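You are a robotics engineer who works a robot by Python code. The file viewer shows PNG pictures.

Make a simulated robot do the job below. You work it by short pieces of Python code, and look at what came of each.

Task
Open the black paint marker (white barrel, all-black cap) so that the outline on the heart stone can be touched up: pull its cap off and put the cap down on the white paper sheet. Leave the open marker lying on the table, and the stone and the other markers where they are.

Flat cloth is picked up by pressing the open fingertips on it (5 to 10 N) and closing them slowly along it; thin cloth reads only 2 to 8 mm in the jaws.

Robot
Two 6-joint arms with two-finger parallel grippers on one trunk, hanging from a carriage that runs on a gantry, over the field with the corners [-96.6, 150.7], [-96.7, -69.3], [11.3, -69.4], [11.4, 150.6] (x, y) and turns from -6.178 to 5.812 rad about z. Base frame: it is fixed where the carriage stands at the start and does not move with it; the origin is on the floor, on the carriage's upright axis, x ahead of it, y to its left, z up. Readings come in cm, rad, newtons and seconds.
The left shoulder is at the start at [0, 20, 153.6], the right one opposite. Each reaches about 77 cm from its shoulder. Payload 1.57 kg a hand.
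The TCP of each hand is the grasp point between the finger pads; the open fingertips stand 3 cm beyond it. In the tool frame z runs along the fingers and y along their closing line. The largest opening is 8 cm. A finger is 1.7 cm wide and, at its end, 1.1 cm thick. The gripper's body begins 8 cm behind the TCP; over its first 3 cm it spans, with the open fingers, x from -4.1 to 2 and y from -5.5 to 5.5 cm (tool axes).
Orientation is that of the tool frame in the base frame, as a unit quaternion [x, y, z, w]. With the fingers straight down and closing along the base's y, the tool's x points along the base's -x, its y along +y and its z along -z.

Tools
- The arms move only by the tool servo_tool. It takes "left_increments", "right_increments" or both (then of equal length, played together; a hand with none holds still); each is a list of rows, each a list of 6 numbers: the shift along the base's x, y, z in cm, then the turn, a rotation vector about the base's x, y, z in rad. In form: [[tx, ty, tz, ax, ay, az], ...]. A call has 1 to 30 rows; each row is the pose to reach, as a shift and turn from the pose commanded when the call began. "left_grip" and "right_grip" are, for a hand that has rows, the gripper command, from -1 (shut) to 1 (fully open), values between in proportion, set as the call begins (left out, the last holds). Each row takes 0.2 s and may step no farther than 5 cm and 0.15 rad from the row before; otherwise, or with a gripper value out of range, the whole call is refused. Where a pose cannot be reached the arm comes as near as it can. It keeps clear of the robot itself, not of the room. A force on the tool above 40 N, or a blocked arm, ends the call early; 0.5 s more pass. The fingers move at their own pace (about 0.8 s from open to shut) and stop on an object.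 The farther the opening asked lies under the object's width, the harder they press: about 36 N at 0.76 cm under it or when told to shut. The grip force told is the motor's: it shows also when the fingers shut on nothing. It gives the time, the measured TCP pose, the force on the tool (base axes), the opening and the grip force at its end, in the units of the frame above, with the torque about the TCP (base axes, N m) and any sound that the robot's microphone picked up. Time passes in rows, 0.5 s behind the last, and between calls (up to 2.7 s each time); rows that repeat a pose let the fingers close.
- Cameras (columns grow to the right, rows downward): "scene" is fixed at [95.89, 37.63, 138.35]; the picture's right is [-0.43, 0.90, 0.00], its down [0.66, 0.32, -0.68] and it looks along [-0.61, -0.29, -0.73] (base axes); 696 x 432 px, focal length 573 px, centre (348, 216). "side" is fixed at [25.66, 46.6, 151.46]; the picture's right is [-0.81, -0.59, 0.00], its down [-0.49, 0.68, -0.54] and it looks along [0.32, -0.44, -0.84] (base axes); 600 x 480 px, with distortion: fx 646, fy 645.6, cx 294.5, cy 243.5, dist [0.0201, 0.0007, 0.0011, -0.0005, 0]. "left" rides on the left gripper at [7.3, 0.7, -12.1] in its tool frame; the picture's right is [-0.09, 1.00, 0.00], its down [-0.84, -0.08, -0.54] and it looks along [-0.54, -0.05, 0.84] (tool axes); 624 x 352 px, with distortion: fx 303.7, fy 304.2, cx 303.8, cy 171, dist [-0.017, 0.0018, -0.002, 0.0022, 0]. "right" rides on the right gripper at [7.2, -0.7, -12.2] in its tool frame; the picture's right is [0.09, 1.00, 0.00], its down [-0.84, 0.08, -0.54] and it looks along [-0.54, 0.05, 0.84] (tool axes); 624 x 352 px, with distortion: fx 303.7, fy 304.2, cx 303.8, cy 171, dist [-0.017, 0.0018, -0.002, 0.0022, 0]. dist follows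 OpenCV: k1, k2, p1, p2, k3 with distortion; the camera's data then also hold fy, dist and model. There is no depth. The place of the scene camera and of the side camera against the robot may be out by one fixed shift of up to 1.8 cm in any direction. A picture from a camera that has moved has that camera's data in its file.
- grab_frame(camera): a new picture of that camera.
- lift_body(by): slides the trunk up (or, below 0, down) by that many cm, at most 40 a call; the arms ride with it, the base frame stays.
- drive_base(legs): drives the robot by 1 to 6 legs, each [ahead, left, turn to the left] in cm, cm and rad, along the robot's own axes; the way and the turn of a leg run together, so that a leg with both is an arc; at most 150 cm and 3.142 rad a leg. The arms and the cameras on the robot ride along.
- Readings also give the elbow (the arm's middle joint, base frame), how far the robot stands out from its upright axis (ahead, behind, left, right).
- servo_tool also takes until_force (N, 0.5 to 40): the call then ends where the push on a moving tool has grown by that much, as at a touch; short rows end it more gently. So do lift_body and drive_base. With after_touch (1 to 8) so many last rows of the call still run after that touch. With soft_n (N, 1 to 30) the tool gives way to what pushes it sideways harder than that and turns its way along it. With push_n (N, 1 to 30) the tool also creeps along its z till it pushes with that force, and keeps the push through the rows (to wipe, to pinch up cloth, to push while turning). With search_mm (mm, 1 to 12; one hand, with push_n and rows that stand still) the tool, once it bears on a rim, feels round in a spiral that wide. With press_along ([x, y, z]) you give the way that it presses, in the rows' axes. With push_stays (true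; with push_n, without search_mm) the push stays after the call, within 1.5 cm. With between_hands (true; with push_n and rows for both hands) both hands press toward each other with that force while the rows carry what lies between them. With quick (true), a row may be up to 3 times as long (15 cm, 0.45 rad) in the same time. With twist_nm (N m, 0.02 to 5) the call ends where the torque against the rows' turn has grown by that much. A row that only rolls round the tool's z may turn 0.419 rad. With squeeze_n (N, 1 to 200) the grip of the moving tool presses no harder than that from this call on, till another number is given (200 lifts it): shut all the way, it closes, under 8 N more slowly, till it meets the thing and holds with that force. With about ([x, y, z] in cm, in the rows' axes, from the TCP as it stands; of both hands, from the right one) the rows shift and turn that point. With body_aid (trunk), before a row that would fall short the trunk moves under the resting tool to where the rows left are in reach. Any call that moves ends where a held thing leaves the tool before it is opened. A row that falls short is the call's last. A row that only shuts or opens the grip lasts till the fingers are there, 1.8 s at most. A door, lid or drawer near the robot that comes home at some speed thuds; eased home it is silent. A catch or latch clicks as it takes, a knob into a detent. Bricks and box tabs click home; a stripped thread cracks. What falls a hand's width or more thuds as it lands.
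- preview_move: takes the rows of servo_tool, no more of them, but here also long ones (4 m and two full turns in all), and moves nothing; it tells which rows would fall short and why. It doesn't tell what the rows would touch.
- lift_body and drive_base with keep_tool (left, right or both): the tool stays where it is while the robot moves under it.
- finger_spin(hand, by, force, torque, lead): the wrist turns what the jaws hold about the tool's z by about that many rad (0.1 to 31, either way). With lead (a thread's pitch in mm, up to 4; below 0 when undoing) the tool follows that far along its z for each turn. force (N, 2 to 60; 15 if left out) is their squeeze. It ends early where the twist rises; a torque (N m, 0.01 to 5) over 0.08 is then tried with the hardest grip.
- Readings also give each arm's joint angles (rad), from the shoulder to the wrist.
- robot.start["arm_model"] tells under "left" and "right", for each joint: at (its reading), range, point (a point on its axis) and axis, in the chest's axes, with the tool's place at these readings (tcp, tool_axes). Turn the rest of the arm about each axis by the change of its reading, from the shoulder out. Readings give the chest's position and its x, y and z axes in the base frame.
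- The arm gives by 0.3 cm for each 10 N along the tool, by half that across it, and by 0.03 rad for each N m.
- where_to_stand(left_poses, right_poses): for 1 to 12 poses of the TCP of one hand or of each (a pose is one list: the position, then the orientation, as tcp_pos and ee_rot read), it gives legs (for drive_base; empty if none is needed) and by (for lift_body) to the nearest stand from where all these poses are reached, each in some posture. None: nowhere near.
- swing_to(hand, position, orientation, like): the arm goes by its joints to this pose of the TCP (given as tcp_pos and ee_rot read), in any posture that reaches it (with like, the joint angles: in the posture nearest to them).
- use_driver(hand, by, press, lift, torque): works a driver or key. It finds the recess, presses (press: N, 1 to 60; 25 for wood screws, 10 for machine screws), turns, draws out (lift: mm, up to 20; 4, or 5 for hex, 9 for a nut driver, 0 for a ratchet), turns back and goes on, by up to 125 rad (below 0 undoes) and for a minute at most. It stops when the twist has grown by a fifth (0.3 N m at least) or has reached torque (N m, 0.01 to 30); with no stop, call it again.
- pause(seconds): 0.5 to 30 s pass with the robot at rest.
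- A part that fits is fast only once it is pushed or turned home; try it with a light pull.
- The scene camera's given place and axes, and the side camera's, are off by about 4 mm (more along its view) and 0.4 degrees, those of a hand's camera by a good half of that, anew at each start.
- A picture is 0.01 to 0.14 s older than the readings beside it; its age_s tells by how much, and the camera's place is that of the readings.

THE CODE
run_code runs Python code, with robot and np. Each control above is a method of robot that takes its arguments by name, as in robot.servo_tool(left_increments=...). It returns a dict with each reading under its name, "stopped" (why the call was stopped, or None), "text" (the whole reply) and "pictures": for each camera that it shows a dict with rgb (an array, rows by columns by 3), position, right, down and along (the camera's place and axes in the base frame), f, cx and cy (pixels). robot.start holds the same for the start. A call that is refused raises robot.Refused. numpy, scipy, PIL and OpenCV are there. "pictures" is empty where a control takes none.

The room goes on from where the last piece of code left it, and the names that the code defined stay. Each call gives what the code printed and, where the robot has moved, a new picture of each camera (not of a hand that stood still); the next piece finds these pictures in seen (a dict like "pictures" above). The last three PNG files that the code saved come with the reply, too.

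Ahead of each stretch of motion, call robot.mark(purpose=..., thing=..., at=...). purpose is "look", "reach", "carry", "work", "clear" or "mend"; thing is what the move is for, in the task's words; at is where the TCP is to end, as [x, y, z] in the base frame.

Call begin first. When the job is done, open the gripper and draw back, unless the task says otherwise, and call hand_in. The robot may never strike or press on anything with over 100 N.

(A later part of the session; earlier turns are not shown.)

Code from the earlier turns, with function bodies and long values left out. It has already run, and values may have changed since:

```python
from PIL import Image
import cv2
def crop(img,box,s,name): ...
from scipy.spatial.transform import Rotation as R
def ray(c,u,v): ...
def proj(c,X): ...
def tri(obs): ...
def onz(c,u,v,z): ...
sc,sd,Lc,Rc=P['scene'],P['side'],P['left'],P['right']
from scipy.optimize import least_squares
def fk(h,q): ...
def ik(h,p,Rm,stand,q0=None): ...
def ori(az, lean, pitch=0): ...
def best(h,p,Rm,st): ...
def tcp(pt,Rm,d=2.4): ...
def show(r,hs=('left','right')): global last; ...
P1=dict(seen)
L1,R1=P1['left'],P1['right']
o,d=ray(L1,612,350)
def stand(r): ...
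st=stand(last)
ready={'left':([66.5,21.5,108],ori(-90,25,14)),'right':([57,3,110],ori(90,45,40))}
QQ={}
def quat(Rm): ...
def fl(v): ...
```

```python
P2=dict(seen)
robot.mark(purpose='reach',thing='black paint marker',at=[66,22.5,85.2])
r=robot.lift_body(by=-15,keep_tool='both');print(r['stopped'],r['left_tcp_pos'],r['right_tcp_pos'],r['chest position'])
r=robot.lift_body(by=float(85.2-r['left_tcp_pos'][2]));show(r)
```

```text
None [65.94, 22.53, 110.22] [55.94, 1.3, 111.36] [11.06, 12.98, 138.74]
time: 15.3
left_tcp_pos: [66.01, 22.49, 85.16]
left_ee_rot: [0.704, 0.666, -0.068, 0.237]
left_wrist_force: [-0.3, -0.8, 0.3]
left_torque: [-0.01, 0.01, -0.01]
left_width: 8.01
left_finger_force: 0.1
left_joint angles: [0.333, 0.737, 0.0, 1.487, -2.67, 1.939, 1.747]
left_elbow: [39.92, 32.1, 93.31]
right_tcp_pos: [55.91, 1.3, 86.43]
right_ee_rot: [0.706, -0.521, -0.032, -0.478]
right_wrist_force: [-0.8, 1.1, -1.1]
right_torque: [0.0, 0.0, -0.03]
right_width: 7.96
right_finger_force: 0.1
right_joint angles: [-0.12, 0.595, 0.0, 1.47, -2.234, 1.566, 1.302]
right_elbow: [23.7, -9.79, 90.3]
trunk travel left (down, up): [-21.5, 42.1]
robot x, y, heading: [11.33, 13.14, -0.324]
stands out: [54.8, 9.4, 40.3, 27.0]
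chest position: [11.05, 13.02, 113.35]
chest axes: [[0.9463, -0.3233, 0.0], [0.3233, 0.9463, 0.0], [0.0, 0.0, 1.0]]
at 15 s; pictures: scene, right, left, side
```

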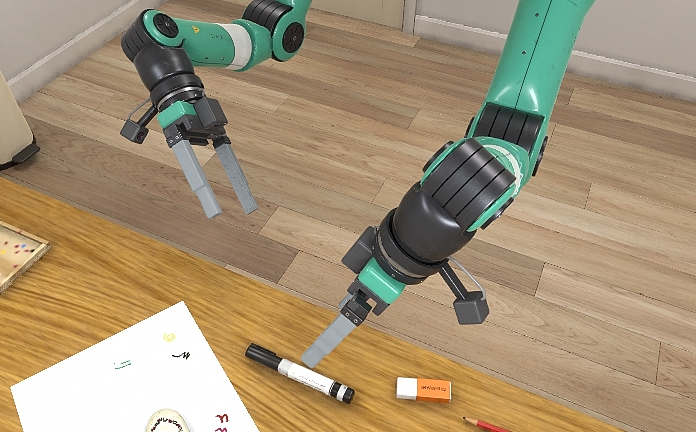

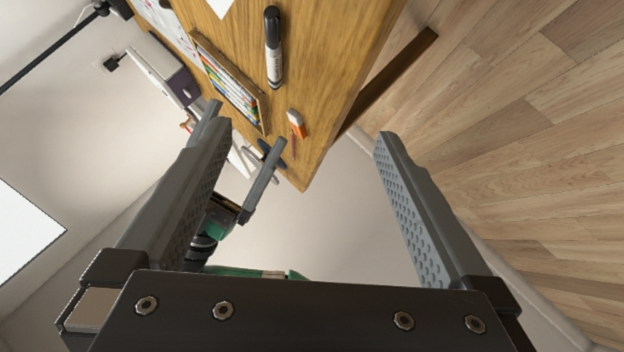

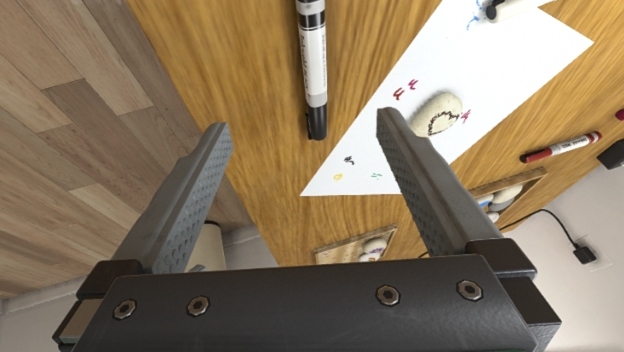

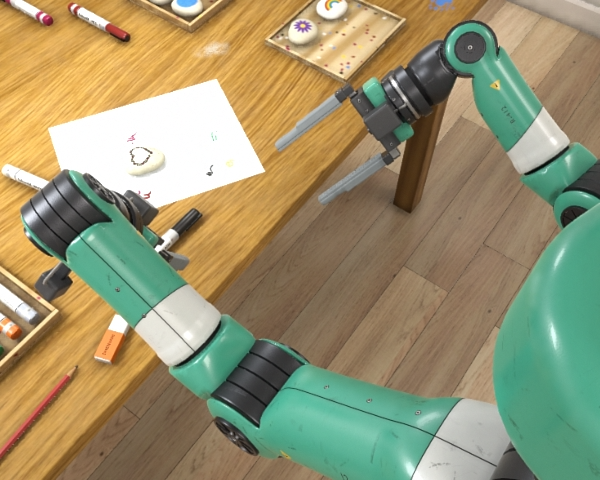

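```python
P3=dict(seen);L2,L3,R3=P2['left'],P3['left'],P3['right']
print('near',tri([(L1,233,160),(L2,260.5,73),(L3,299.5,195)]),tri([(L2,260.5,73),(L3,299.5,195),(R1,376.5,199),(Rc,327,245)]))
print('farL',tri([(L3,593,42),(L1,352.5,205.5),(sd,48.3,128)]),onz(L3,593,42,75))
def over(c,box,s,name,pts):
    im=np.array(Image.fromarray(c['rgb']).crop(box).resize(((box[2]-box[0])*s,(box[3]-box[1])*s),Image.BICUBIC))
    for X,col in pts:
        for u,v in proj(c,X):
            cv2.circle(im,(int((u+.5-box[0])*s),int((v+.5-box[1])*s)),1,col,-1)
    Image.fromarray(im).save(name)
def ring(c,a,r):
    a=np.array(a,float);a/=np.linalg.norm(a);u=np.cross(a,[0,0,1.]);u/=np.linalg.norm(u);v=np.cross(a,u)
    t=np.linspace(0,6.28,40)[:,None];return np.array(c)+r*(np.cos(t)*u+np.sin(t)*v)
def pose(r,h):return np.array(r[h+'_tcp_pos'],float),R.from_quat(r[h+'_ee_rot']).as_matrix()
def tips(r,h):
    p,Rm=pose(r,h);w=r[h+'_width']/2
    return np.array([p+Rm@[x,s*w,3] for s in(-1,1) for x in np.linspace(-.85,.85,9)])
pts=[(ring([69.1,11.2,75.92],[0,1,0],.82),(255,0,0)),(ring([69.1,15.9,75.92],[0,1,0],.92),(255,0,0)),(ring([69.1,25.2,75.92],[0,1,0],.92),(255,0,0)),(tips(last,'left'),(0,255,0)),(tips(last,'right'),(0,255,0))]
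over(L3,(200,0,420,170),5,'a.png',pts);over(R3,(190,0,410,170),5,'b.png',pts);over(P3['scene'],(190,190,390,420),5,'c.png',pts)
```

```text
near (array([66.55, -0.42, 74.72]), [0.07, 0.03, 0.06]) (array([66.62, -0.5 , 74.7 ]), [0.09, 0.11, 0.12, 0.11])
farL (array([99.87, 12.27, 74.38]), [0.22, 0.45, 0.54]) [98.29 13.29 75.  ]
at 15 s; pictures: a.png, b.png, c.png
```

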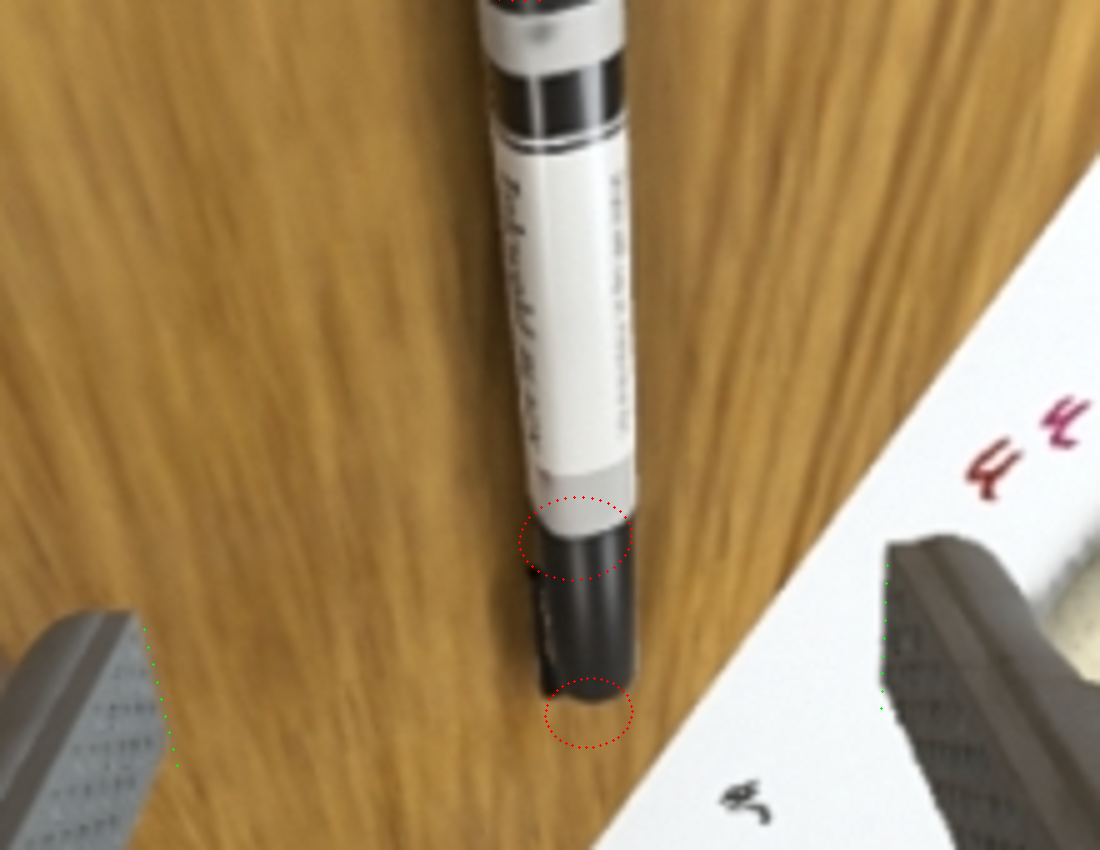

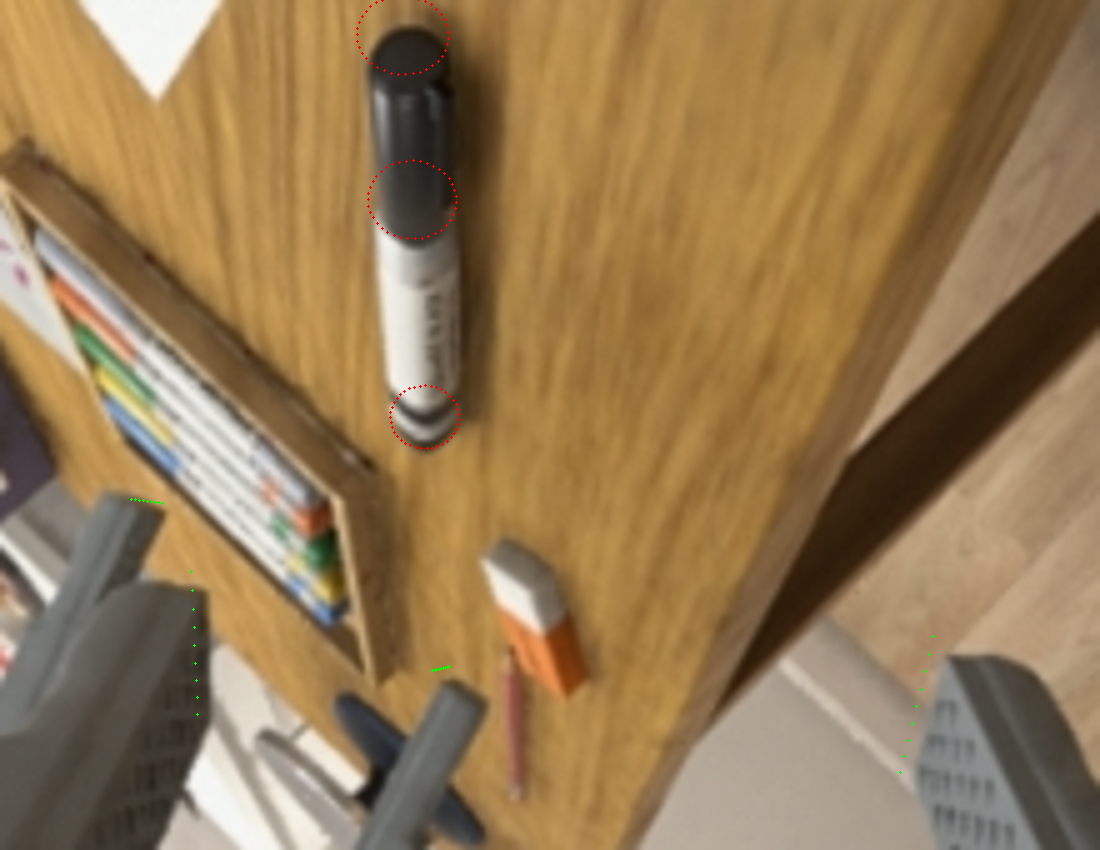

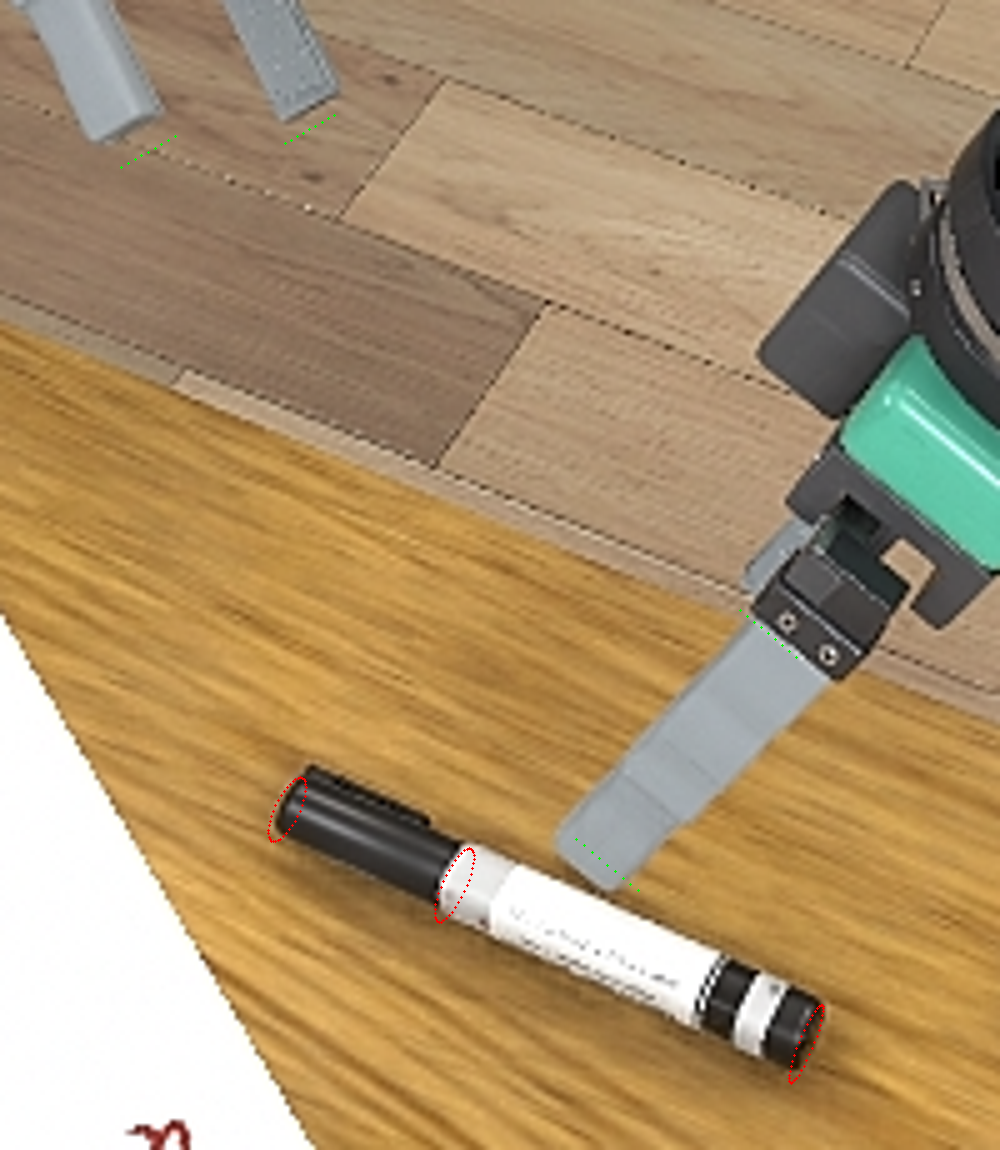

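```python
r3=last
def corr(c,v):
    A=np.stack([c['right'],c['down'],c['along']],1);B=A@R.from_rotvec(v[3:]).as_matrix()
    d=dict(c);d['position']=c['position']+A@v[:3];d['right'],d['down'],d['along']=B.T;return d
def tp(r,h,x,s):
    p,Rm=pose(r,h);return p+Rm@[x,s*r[h+'_width']/2,3]
known=[('left',L3,tp(r3,'left',.85,-1),(227.1,121.9)),('left',L3,tp(r3,'left',-.85,-1),(233.1,147.9)),('left',L3,tp(r3,'left',.85,1),(376.9,108.5)),('left',L3,tp(r3,'left',-.85,1),(375.9,135.9)),
('right',R3,tp(r3,'right',.85,-1),(230.5,117.9)),('right',R3,tp(r3,'right',-.85,-1),(231.1,143.9)),('right',R3,tp(r3,'right',.85,1),(379.1,130.9)),('right',R3,tp(r3,'right',-.85,1),(372.7,153.9)),
('right',R3,tp(r3,'left',0,1),(218.9,100.3)),('right',R3,tp(r3,'left',0,-1),(279.9,136)),
('scene',sc,tp(r3,'right',0,1),(252.1,210.9)),('scene',sc,tp(r3,'right',0,-1),(216.5,215.1))]
free={'near':[('left',L1,(233,160)),('left',L2,(260.5,73)),('left',L3,(299.5,195)),('right',R1,(376.5,199)),('right',Rc,(326.5,244.7)),('scene',sc,(184,301)),('side',sd,(264.5,170.7))],
'leftc':[('left',L1,(380.3,162.7)),('left',Lc,(333.2,202.8)),('right',R1,(541,240)),('right',R3,(220.9,20)),('side',sd,(80.5,232.5))],
'farR':[('side',sd,(216,78.5)),('scene',sc,(11,387)),('left',L2,(359,92.5)),('left',L1,(240,205.3))],
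'farL':[('side',sd,(47.8,127.6)),('left',L3,(593,42)),('left',L1,(352.3,205.3))],
'cap':[('left',L3,(317.9,133.5)),('right',R3,(271.3,11.9)),('scene',sc,(248.3,349.9)),('right',R1,(467.4,201.9))],
'junc':[('left',L3,(316.3,99.1)),('right',R3,(272.5,41.9)),('scene',sc,(279.9,364.9)),('right',R1,(501.2,196.6))],
'tail':[('right',R3,(274.5,82.9)),('scene',sc,(350.1,396.9)),('right',R1,(574.9,183.5)),('side',sd,(128.3,278))]}
names=['left','right','scene','side'];keys=list(free)
def res(x):
    C={n:x[6*i:6*i+6] for i,n in enumerate(names)};X=x[24:].reshape(-1,3);o=[]
    for n,c,p,uv in known:o+=list(proj(corr(c,C[n]),p)[0]-uv)
    for k,p in zip(keys,X):
        for n,c,uv in free[k]:o+=list(proj(corr(c,C[n]),p)[0]-uv)
    for n in names:
        a,b=(.25,.005) if n in('left','right') else (1,.007)
        o+=list(C[n][:3]/a)+list(C[n][3:]/b)
    o+=list((X[1:4,2]-X[0,2])/.05)+list((X[4:,2]-X[0,2]-.86)/.07)
    return np.array(o)
x0=np.r_[np.zeros(24),np.concatenate([tri([(c,*uv) for n,c,uv in free[k]])[0] for k in keys])]
s=least_squares(res,x0);CC={n:s.x[6*i:6*i+6] for i,n in enumerate(names)};XX=dict(zip(keys,s.x[24:].reshape(-1,3)))
print(np.sqrt(np.mean(s.fun**2)),np.abs(s.fun).max())
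for n in names:print(n,CC[n].round(3))
for k in keys:print(k,XX[k].round(2))
```

```text
0.708999178009181 2.4996062901607843
left [ 0.057  0.277  0.086  0.003 -0.001  0.   ]
right [-0.263 -0.049 -0.207  0.004  0.007 -0.   ]
scene [ 0.455  0.437  0.123 -0.002 -0.005  0.   ]
side [-0.723  0.457  0.982 -0.001  0.001 -0.002]
near [66.44 -0.45 74.83]
leftc [80.34 23.59 74.85]
farR [ 85.13 -11.41  74.83]
farL [98.89 12.75 74.83]
cap [69.26 11.68 75.69]
junc [69.33 16.13 75.69]
tail [69.33 25.35 75.68]
at 15 s; pictures: none, as the robot has not moved
```

```python
from scipy.interpolate import PchipInterpolator
def rows_to(h,way,ns,r=None):
    p0,R0=pose(r or last,h)
    K=[np.zeros(6)]+[np.r_[np.array(p)-p0,R.from_matrix(Rm@R0.T).as_rotvec()] for p,Rm in way]
    T=np.r_[0,np.cumsum(ns)]
    f=PchipInterpolator(np.r_[-1,T,T[-1]+1],np.array([K[0]]+K+[K[-1]]))
    return [fl(f(t)) for t in range(1,T[-1]+1)]
Rg=ori(-90.3,25,0.5)
pg=tcp([69.33,20.3,75.7],Rg,2.57);print(pg,best('left',pg,Rg,stand(last)))
rows=rows_to('left',[(pg+[0,0,3.2],Rg),(pg+[0,0,.7],Rg)],[6,4])
pv=robot.preview_move(left_increments=rows);print(pv['text'])
```

```text
[69.31536077 21.38611404 78.02917195] (array([ 0.3 ,  1.09,  0.  ,  0.47, -2.71,  1.54,  1.57]), 0.0, 0.16)
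every row is in reach
at 15 s; pictures: scene, side
```

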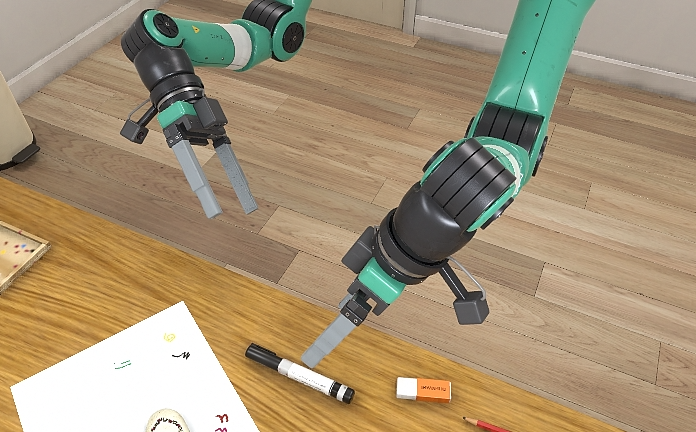

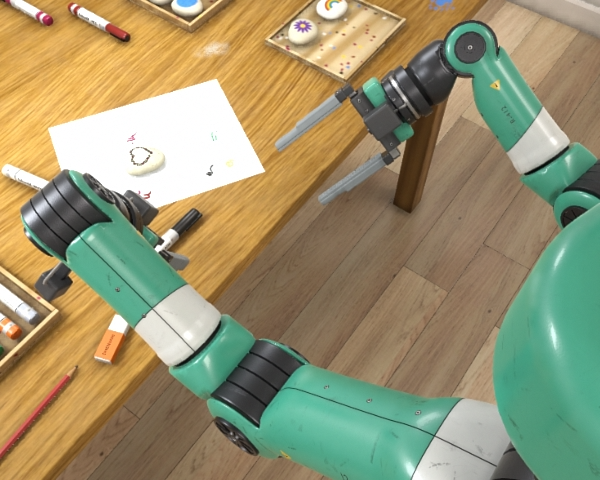

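```python
robot.mark(purpose='reach',thing='black paint marker',at=fl(pg))
show(robot.servo_tool(left_increments=rows,left_grip=0.0))
```

```text
time: 17.7
left_tcp_pos: [69.31, 21.6, 78.65]
left_ee_rot: [0.693, 0.688, -0.151, 0.156]
left_wrist_force: [-0.1, 0.2, 0.2]
left_torque: [0.0, -0.01, 0.02]
left_width: 3.99
left_finger_force: 0.0
left_joint angles: [0.312, 1.068, 0.0, 0.525, -2.704, 1.581, 1.587]
left_elbow: [45.66, 31.37, 101.75]
right_tcp_pos: [55.91, 1.29, 86.39]
right_ee_rot: [0.706, -0.521, -0.032, -0.478]
right_wrist_force: [0.1, -0.5, 0.2]
right_torque: [-0.01, 0.0, -0.01]
right_width: 7.96
right_finger_force: 0.1
right_joint angles: [-0.12, 0.595, 0.0, 1.468, -2.236, 1.564, 1.302]
right_elbow: [23.7, -9.79, 90.3]
left joints allow a turn about the tool's z of: [4.538, -1.396]
trunk travel left (down, up): [-21.5, 42.1]
robot x, y, heading: [11.33, 13.14, -0.324]
stands out: [56.0, 9.4, 41.3, 27.0]
chest position: [11.05, 13.02, 113.35]
chest axes: [[0.9463, -0.3233, 0.0], [0.3233, 0.9463, 0.0], [0.0, 0.0, 1.0]]
at 18 s; pictures: scene, left, side
```

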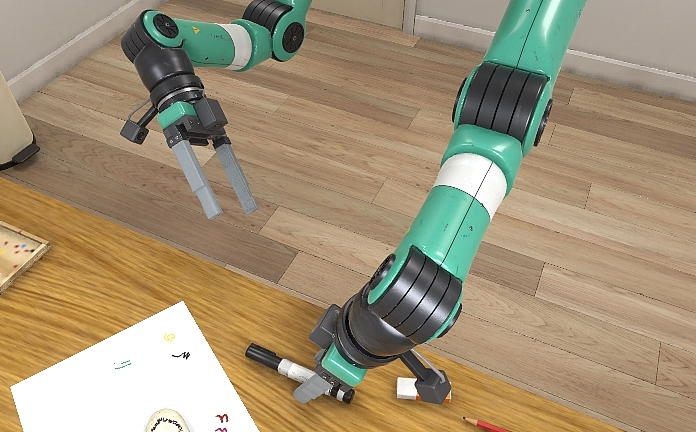

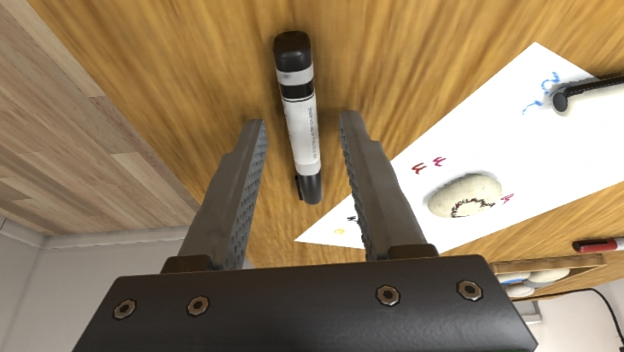

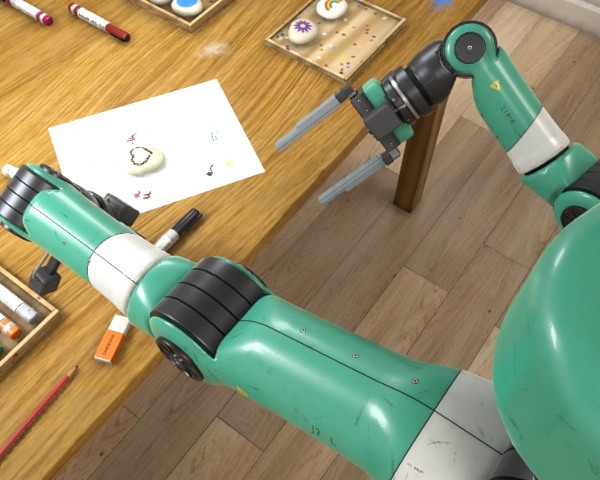

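```python
P4=dict(seen);L4=corr(P4['left'],CC['left']);r4=last
pts=[(ring(XX['cap'],[0,1,0],.78),(255,0,0)),(ring(XX['junc'],[0,1,0],.87),(255,0,0)),(ring(XX['tail'],[0,1,0],.87),(255,0,0)),(tips(last,'left'),(0,255,0)),(np.array([XX['near'],XX['leftc']]),(0,0,255))]
over(L4,(220,10,400,250),5,'a.png',pts)
print(proj(L4,XX['leftc']),proj(L4,XX['near']))
```

```text
[[534.04441771  40.515789  ]] [[293.61418312 241.25264686]]
at 18 s; pictures: a.png
```

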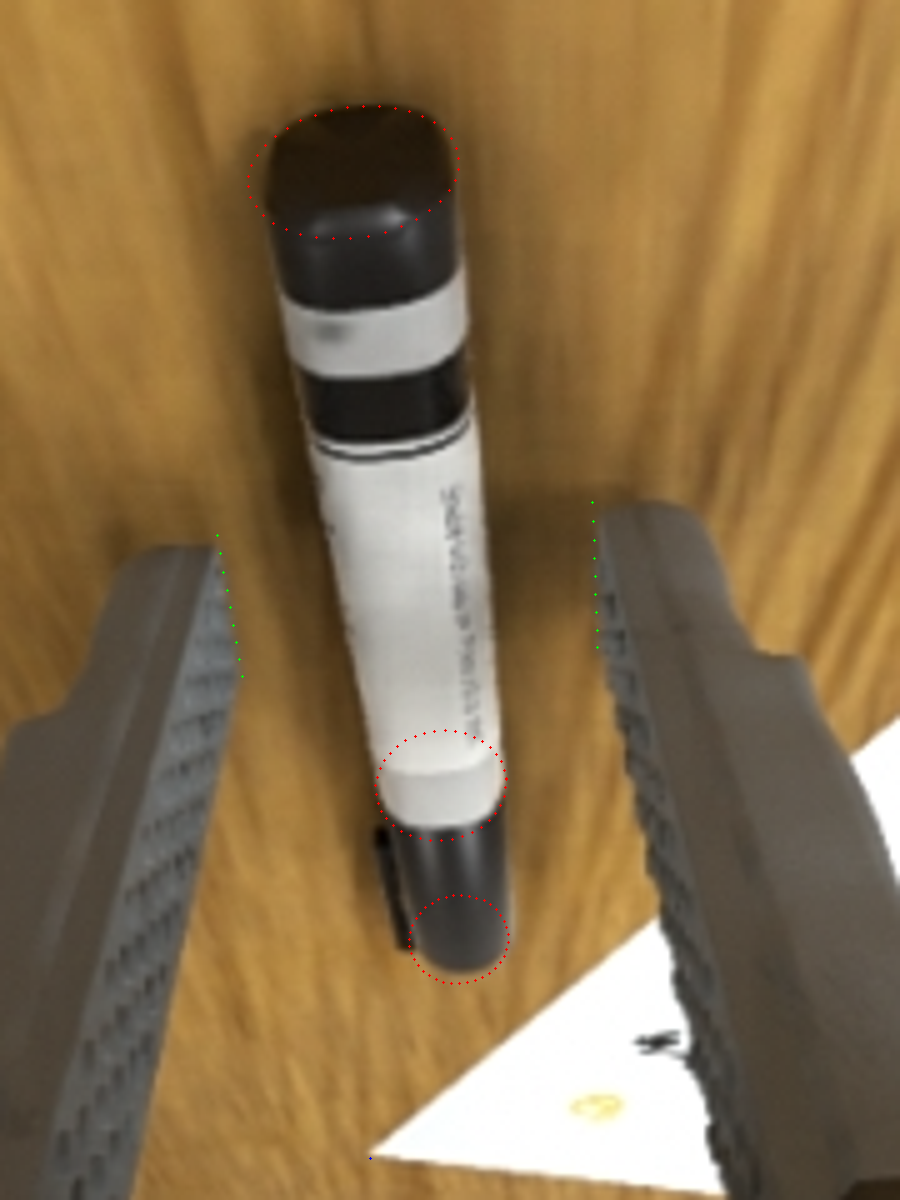

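```python
robot.mark(purpose='reach',thing='black paint marker',at=[69.3,21.6,77.95])
r=robot.servo_tool(left_increments=[[0,0,-z,0,0,0] for z in(.25,.42,.54,.64,.72)],until_force=3);print(r['stopped'],r['left_tcp_pos'],r['left_wrist_force'])
up=.1 if r['stopped'] or r['left_wrist_force'][2]>2 else 0
show(robot.servo_tool(left_increments=[[0,0,up,0,0,0]]*(3 if up else 1),left_grip=-1))
```

```text
None [69.28, 21.43, 78.17] [-0.2, -0.9, 2.0]
time: 19.7
left_tcp_pos: [69.36, 21.56, 78.09]
left_ee_rot: [0.693, 0.688, -0.151, 0.154]
left_wrist_force: [-1.2, 0.8, 4.5]
left_mean force: [-1.42, 0.55, 3.11]
left_torque: [-0.07, 0.04, -0.01]
left_width: 1.53
left_finger_force: 36.1
left_joint angles: [0.312, 1.082, 0.0, 0.471, -2.705, 1.545, 1.569]
left_elbow: [45.86, 31.31, 102.36]
right_tcp_pos: [55.9, 1.3, 86.37]
right_ee_rot: [0.706, -0.521, -0.032, -0.478]
right_wrist_force: [1.0, -0.2, 0.0]
right_mean force: [0.37, 0.01, 0.01]
right_torque: [0.0, 0.03, -0.04]
right_width: 7.96
right_finger_force: 0.0
right_joint angles: [-0.12, 0.593, 0.0, 1.468, -2.234, 1.564, 1.302]
right_elbow: [23.7, -9.79, 90.3]
left joints allow a turn about the tool's z of: [4.538, -1.396]
trunk travel left (down, up): [-21.5, 42.1]
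robot x, y, heading: [11.33, 13.14, -0.324]
stands out: [55.7, 9.4, 41.3, 27.0]
chest position: [11.04, 13.03, 113.35]
chest axes: [[0.9463, -0.3233, -0.0001], [0.3233, 0.9463, 0.0001], [0.0, -0.0001, 1.0]]
at 20 s; pictures: scene, left, side
```

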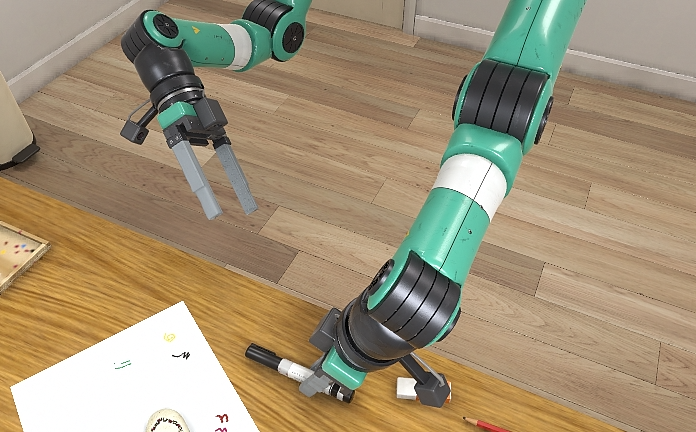

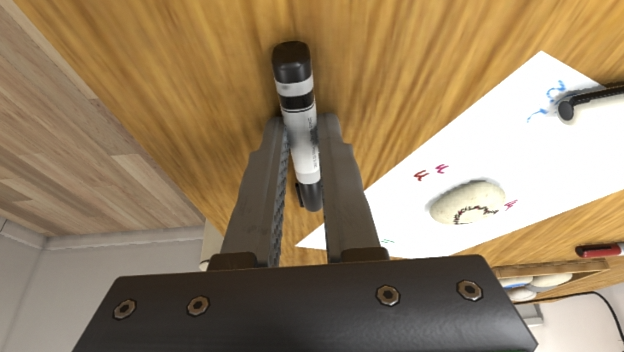

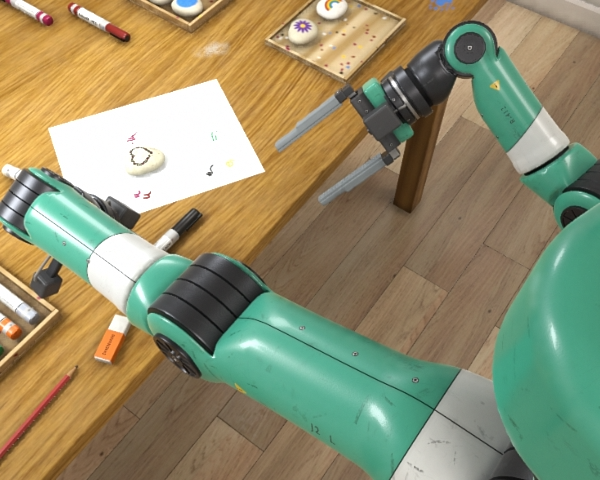

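```python
P5=dict(seen);r5=last
pL,RL=pose(last,'left');pL0,RL0=pL.copy(),RL.copy()
M={k:RL.T@(np.array(v)-pL) for k,v in dict(cap=[69.33,11.8,75.82],junc=[69.35,16.3,75.82],tail=[69.39,25.45,75.82]).items()}
print(M)
st=stand(last)
for x,z,b in[(65,85,40),(64,85,40),(65,86,45),(63,85,35)]:
    Rl=ori(-90,25,b);pl=tcp([x,20,z],Rl,2.5);Rr=ori(90,45,b)
    print(x,z,b,best('left',pl,Rl,st),best('right',tcp([x,13.8,z],Rr,2.6),Rr,st),best('right',tcp([x,8,z],Rr,2.6),Rr,st))
for az in(28,33,40):
    Rr=ori(az,45,0)
    print(az,[best('right',tcp([72.8,1,75.85],Rr,2.6),Rr,st[:3]+(z,)) for z in(102,105)])
print([best('left',pL0,RL0,st[:3]+(z,)) for z in(102,105)])
```

```text
{'cap': array([-7.89617032,  0.01559204,  6.16941254]), 'junc': array([-3.81469288,  0.00863933,  4.27418338]), 'tail': array([ 4.48430603, -0.0061645 ,  0.420549  ])}
65 85 40 (array([ 0.28,  0.41,  0.  ,  2.02, -2.73,  1.7 ,  1.66]), 0.0, 0.13) (array([-0.36,  0.87,  0.  ,  0.93, -2.32,  1.22,  1.26]), 0.0, 0.54) (array([-0.25,  0.88,  0.  ,  0.92, -2.27,  1.3 ,  1.17]), 0.0, 0.6)
64 85 40 (array([ 0.28,  0.38,  0.  ,  2.06, -2.73,  1.72,  1.67]), 0.0, 0.13) (array([-0.36,  0.82,  0.  ,  1.03, -2.33,  1.26,  1.3 ]), 0.0, 0.53) (array([-0.24,  0.83,  0.  ,  1.02, -2.28,  1.34,  1.21]), 0.0, 0.59)
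65 86 45 (array([ 0.28,  0.36,  0.  ,  2.08, -2.74,  1.64,  1.63]), 0.0, 0.13) (array([-0.36,  0.81,  0.  ,  1.05, -2.31,  1.2 ,  1.23]), 0.0, 0.55) (array([-0.24,  0.82,  0.  ,  1.04, -2.25,  1.28,  1.15]), 0.0, 0.61)
63 85 35 (array([ 0.28,  0.42,  0.  ,  2.05, -2.72,  1.83,  1.72]), 0.0, 0.15) (array([-0.36,  0.84,  0.  ,  1.04, -2.35,  1.33,  1.38]), 0.0, 0.51) (array([-0.24,  0.84,  0.  ,  1.03, -2.3 ,  1.41,  1.3 ]), 0.0, 0.56)
28 [(array([-0.3 ,  1.13,  0.  ,  0.65, -2.74,  1.1 ,  2.57]), 0.0, 0.12), (array([-0.3 ,  1.12,  0.  ,  0.53, -2.71,  0.98,  2.51]), 0.0, 0.15)]
33 [(array([-0.27,  1.22,  0.  ,  0.44, -2.64,  1.04,  2.4 ]), 0.0, 0.22), (array([-0.27,  1.25,  0.  ,  0.25, -2.58,  0.89,  2.3 ]), 0.23, 0.22)]
40 [(array([-0.25,  1.3 ,  0.  ,  0.25, -2.53,  1.  ,  2.19]), 0.85, 0.22), (array([-0.25,  1.25,  0.  ,  0.25, -2.51,  0.94,  2.15]), 1.27, 0.22)]
[(array([ 0.31,  1.14,  0.  ,  0.83, -2.68,  1.92,  1.75]), 0.0, 0.09), (array([ 0.31,  1.1 ,  0.  ,  0.79, -2.69,  1.85,  1.72]), 0.0, 0.16)]
at 20 s; pictures: none, as the robot has not moved
```

```python
B=38
Rl=ori(-90,25,B);pl=tcp([66,20.4,84],Rl,2.5);Rr=ori(90,45,B)
u=np.array([-np.sin(np.radians(B)),0,np.cos(np.radians(B))])
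pr=tcp(np.array([66,13,84])+2.8*u,Rr,2.6)
rl=rows_to('left',[(pL+[0,0,2],ori(-90,25,3)),(pl,Rl)],[3,8])
rr=rows_to('right',[(pr,Rr)],[11])
print(robot.preview_move(left_increments=rl,right_increments=rr)['text'])
robot.mark(purpose='carry',thing='black paint marker',at=fl(pl))
show(robot.servo_tool(left_increments=rl,right_increments=rr,right_grip=0.0))
```

```text
every row is in reach
time: 22.4
left_tcp_pos: [64.63, 21.42, 85.64]
left_ee_rot: [0.702, 0.604, 0.082, 0.368]
left_wrist_force: [0.9, -0.6, 0.1]
left_torque: [0.02, 0.03, -0.02]
left_width: 1.53
left_finger_force: 35.9
left_joint angles: [0.3, 0.428, 0.0, 1.936, -2.726, 1.681, 1.644]
left_elbow: [33.22, 31.32, 87.14]
right_tcp_pos: [63.21, 11.09, 87.54]
right_ee_rot: [0.704, -0.531, -0.043, -0.47]
right_wrist_force: [0.1, 0.4, 0.4]
right_torque: [-0.03, -0.02, -0.02]
right_width: 3.97
right_finger_force: 0.1
right_joint angles: [-0.354, 0.866, 0.0, 1.0, -2.334, 1.292, 1.321]
right_elbow: [29.96, -5.22, 96.43]
left joints allow a turn about the tool's z of: [4.538, -1.222]
right joints allow a turn about the tool's z of: [1.571, -4.189]
trunk travel left (down, up): [-21.5, 42.1]
robot x, y, heading: [11.33, 13.14, -0.324]
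stands out: [54.9, 9.4, 37.6, 28.1]
chest position: [11.05, 13.02, 113.35]
chest axes: [[0.9463, -0.3233, 0.0001], [0.3233, 0.9463, 0.0], [-0.0001, 0.0, 1.0]]
at 22 s; pictures: scene, right, left, side
```

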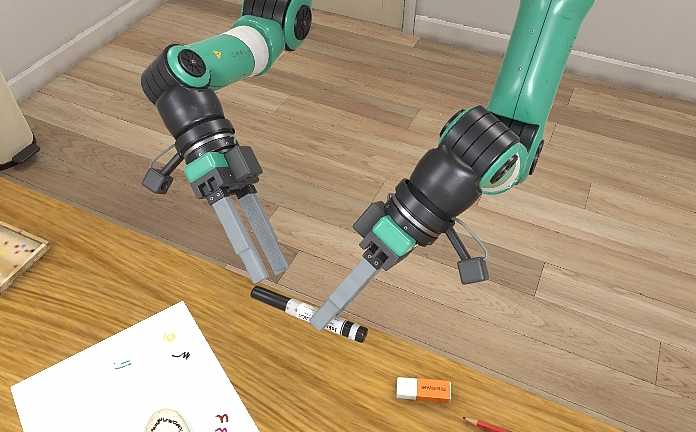

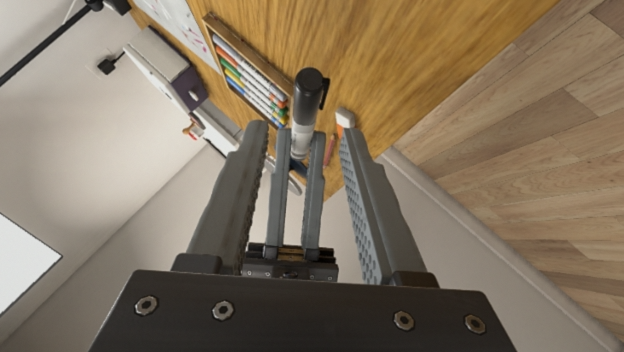

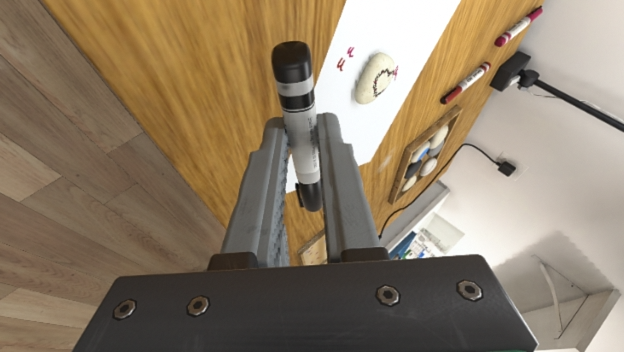

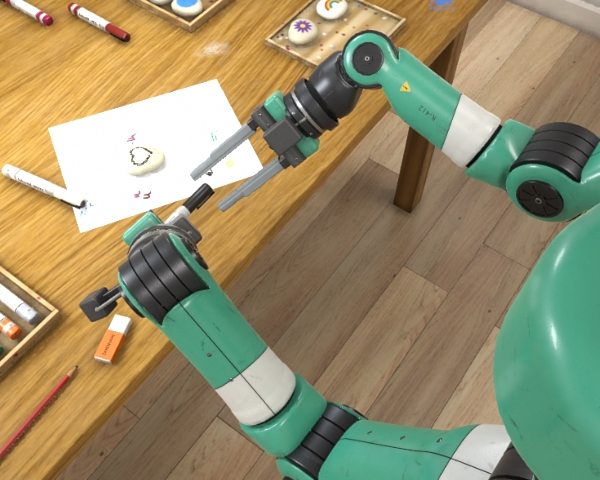

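```python
P6={k:corr(v,CC[k]) for k,v in seen.items()};r6=last
pL,RL=pose(last,'left');W={k:pL+RL@v for k,v in M.items()};print(W)
ax=W['tail']-W['cap'];ax/=np.linalg.norm(ax);print(ax)
def mk():return [(ring(W['cap'],ax,.78),(255,0,0)),(ring(W['junc'],ax,.85),(255,0,0)),(ring(W['tail'],ax,.8),(255,0,0)),(tips(last,'left'),(0,255,0)),(tips(last,'right'),(0,255,0))]
over(P6['right'],(240,50,380,190),7,'a.png',mk());over(P6['scene'],(230,240,380,355),7,'b.png',mk());over(P6['side'],(150,150,260,240),8,'c.png',mk())
```

```text
{'cap': array([66.06861034, 11.66867496, 83.8362649 ]), 'junc': array([66.05008922, 16.16867553, 83.84346502]), 'tail': array([66.01190209, 25.31867221, 83.85769766])}
[-0.00415441  0.99999014  0.00157015]
at 22 s; pictures: a.png, b.png, c.png
```

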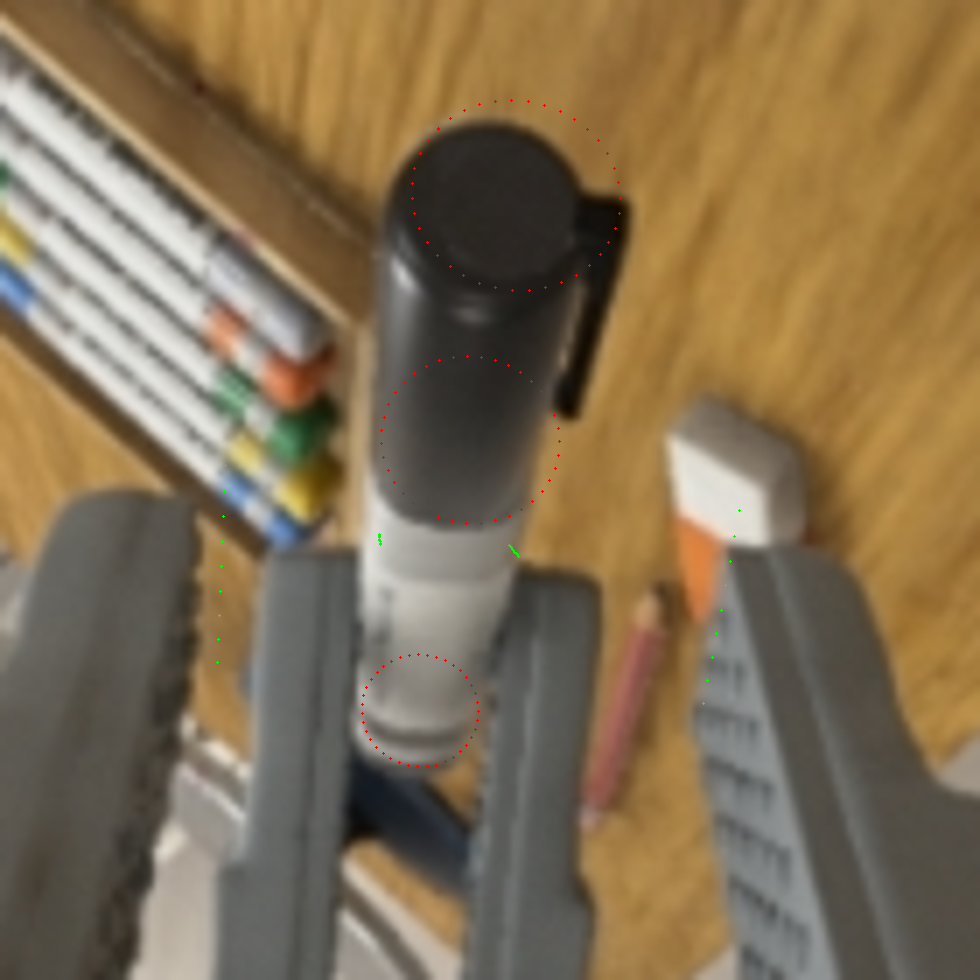

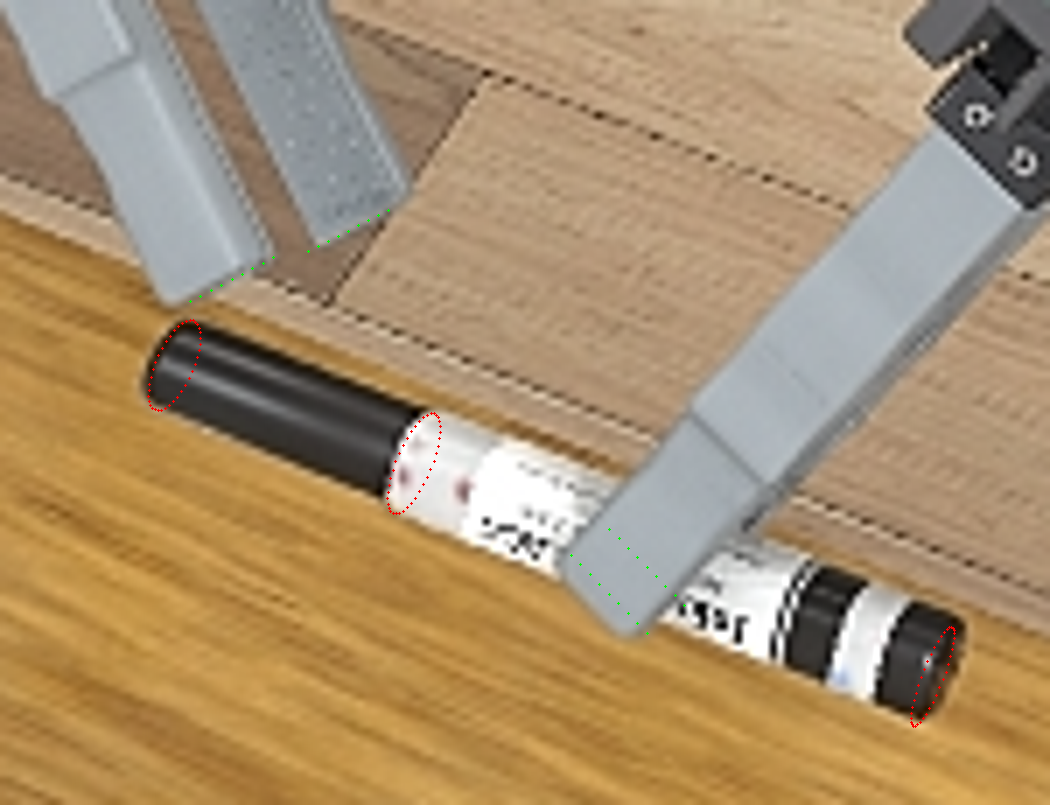

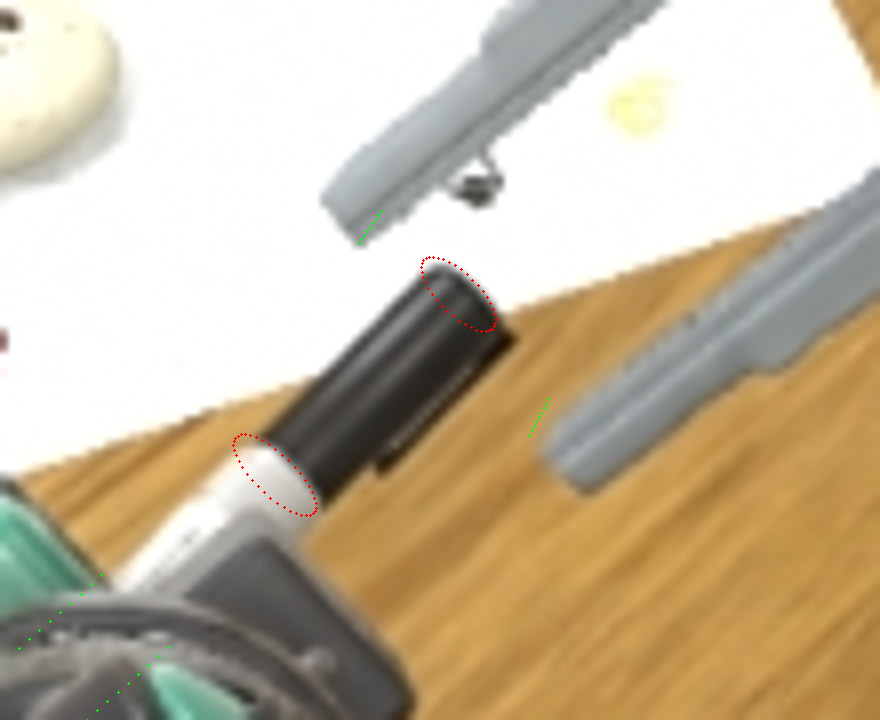

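```python
aim=W['cap']+ax*2.25+0.05*u+0.1*Rr[:,1]
pr=tcp(aim,Rr,2.55);print(pr)
robot.mark(purpose='reach',thing='cap of the black paint marker',at=fl(pr))
show(robot.servo_tool(right_increments=rows_to('right',[(pr,Rr)],[5])))
P7={k:corr(robot.grab_frame(camera=k)['pictures'][k],CC[k]) for k in('right','scene')}
over(P7['right'],(240,70,380,210),7,'a.png',mk());over(P7['scene'],(230,240,380,355),7,'b.png',mk())
```

```text
[64.83956584 12.11553048 85.23851189]
time: 23.8
left_tcp_pos: [64.64, 21.42, 85.63]
left_ee_rot: [0.703, 0.604, 0.081, 0.367]
left_wrist_force: [0.5, 0.2, -0.4]
left_torque: [0.01, 0.01, -0.02]
left_width: 1.53
left_finger_force: 36.0
left_joint angles: [0.3, 0.429, 0.0, 1.934, -2.726, 1.679, 1.644]
left_elbow: [33.22, 31.32, 87.14]
right_tcp_pos: [64.77, 12.27, 85.29]
right_ee_rot: [0.707, -0.529, -0.04, -0.468]
right_wrist_force: [-0.1, -0.2, 0.2]
right_torque: [-0.03, 0.01, 0.03]
right_width: 3.97
right_finger_force: 0.0
right_joint angles: [-0.374, 0.956, 0.0, 0.717, -2.295, 1.15, 1.182]
right_elbow: [31.29, -5.11, 98.73]
right joints allow a turn about the tool's z of: [1.745, -4.189]
trunk travel left (down, up): [-21.5, 42.1]
robot x, y, heading: [11.33, 13.13, -0.324]
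stands out: [56.2, 9.4, 37.6, 28.1]
chest position: [11.04, 13.01, 113.35]
chest axes: [[0.9463, -0.3233, 0.0], [0.3233, 0.9463, 0.0], [0.0, 0.0, 1.0]]
at 24 s; pictures: scene, right, side, a.png, b.png
```

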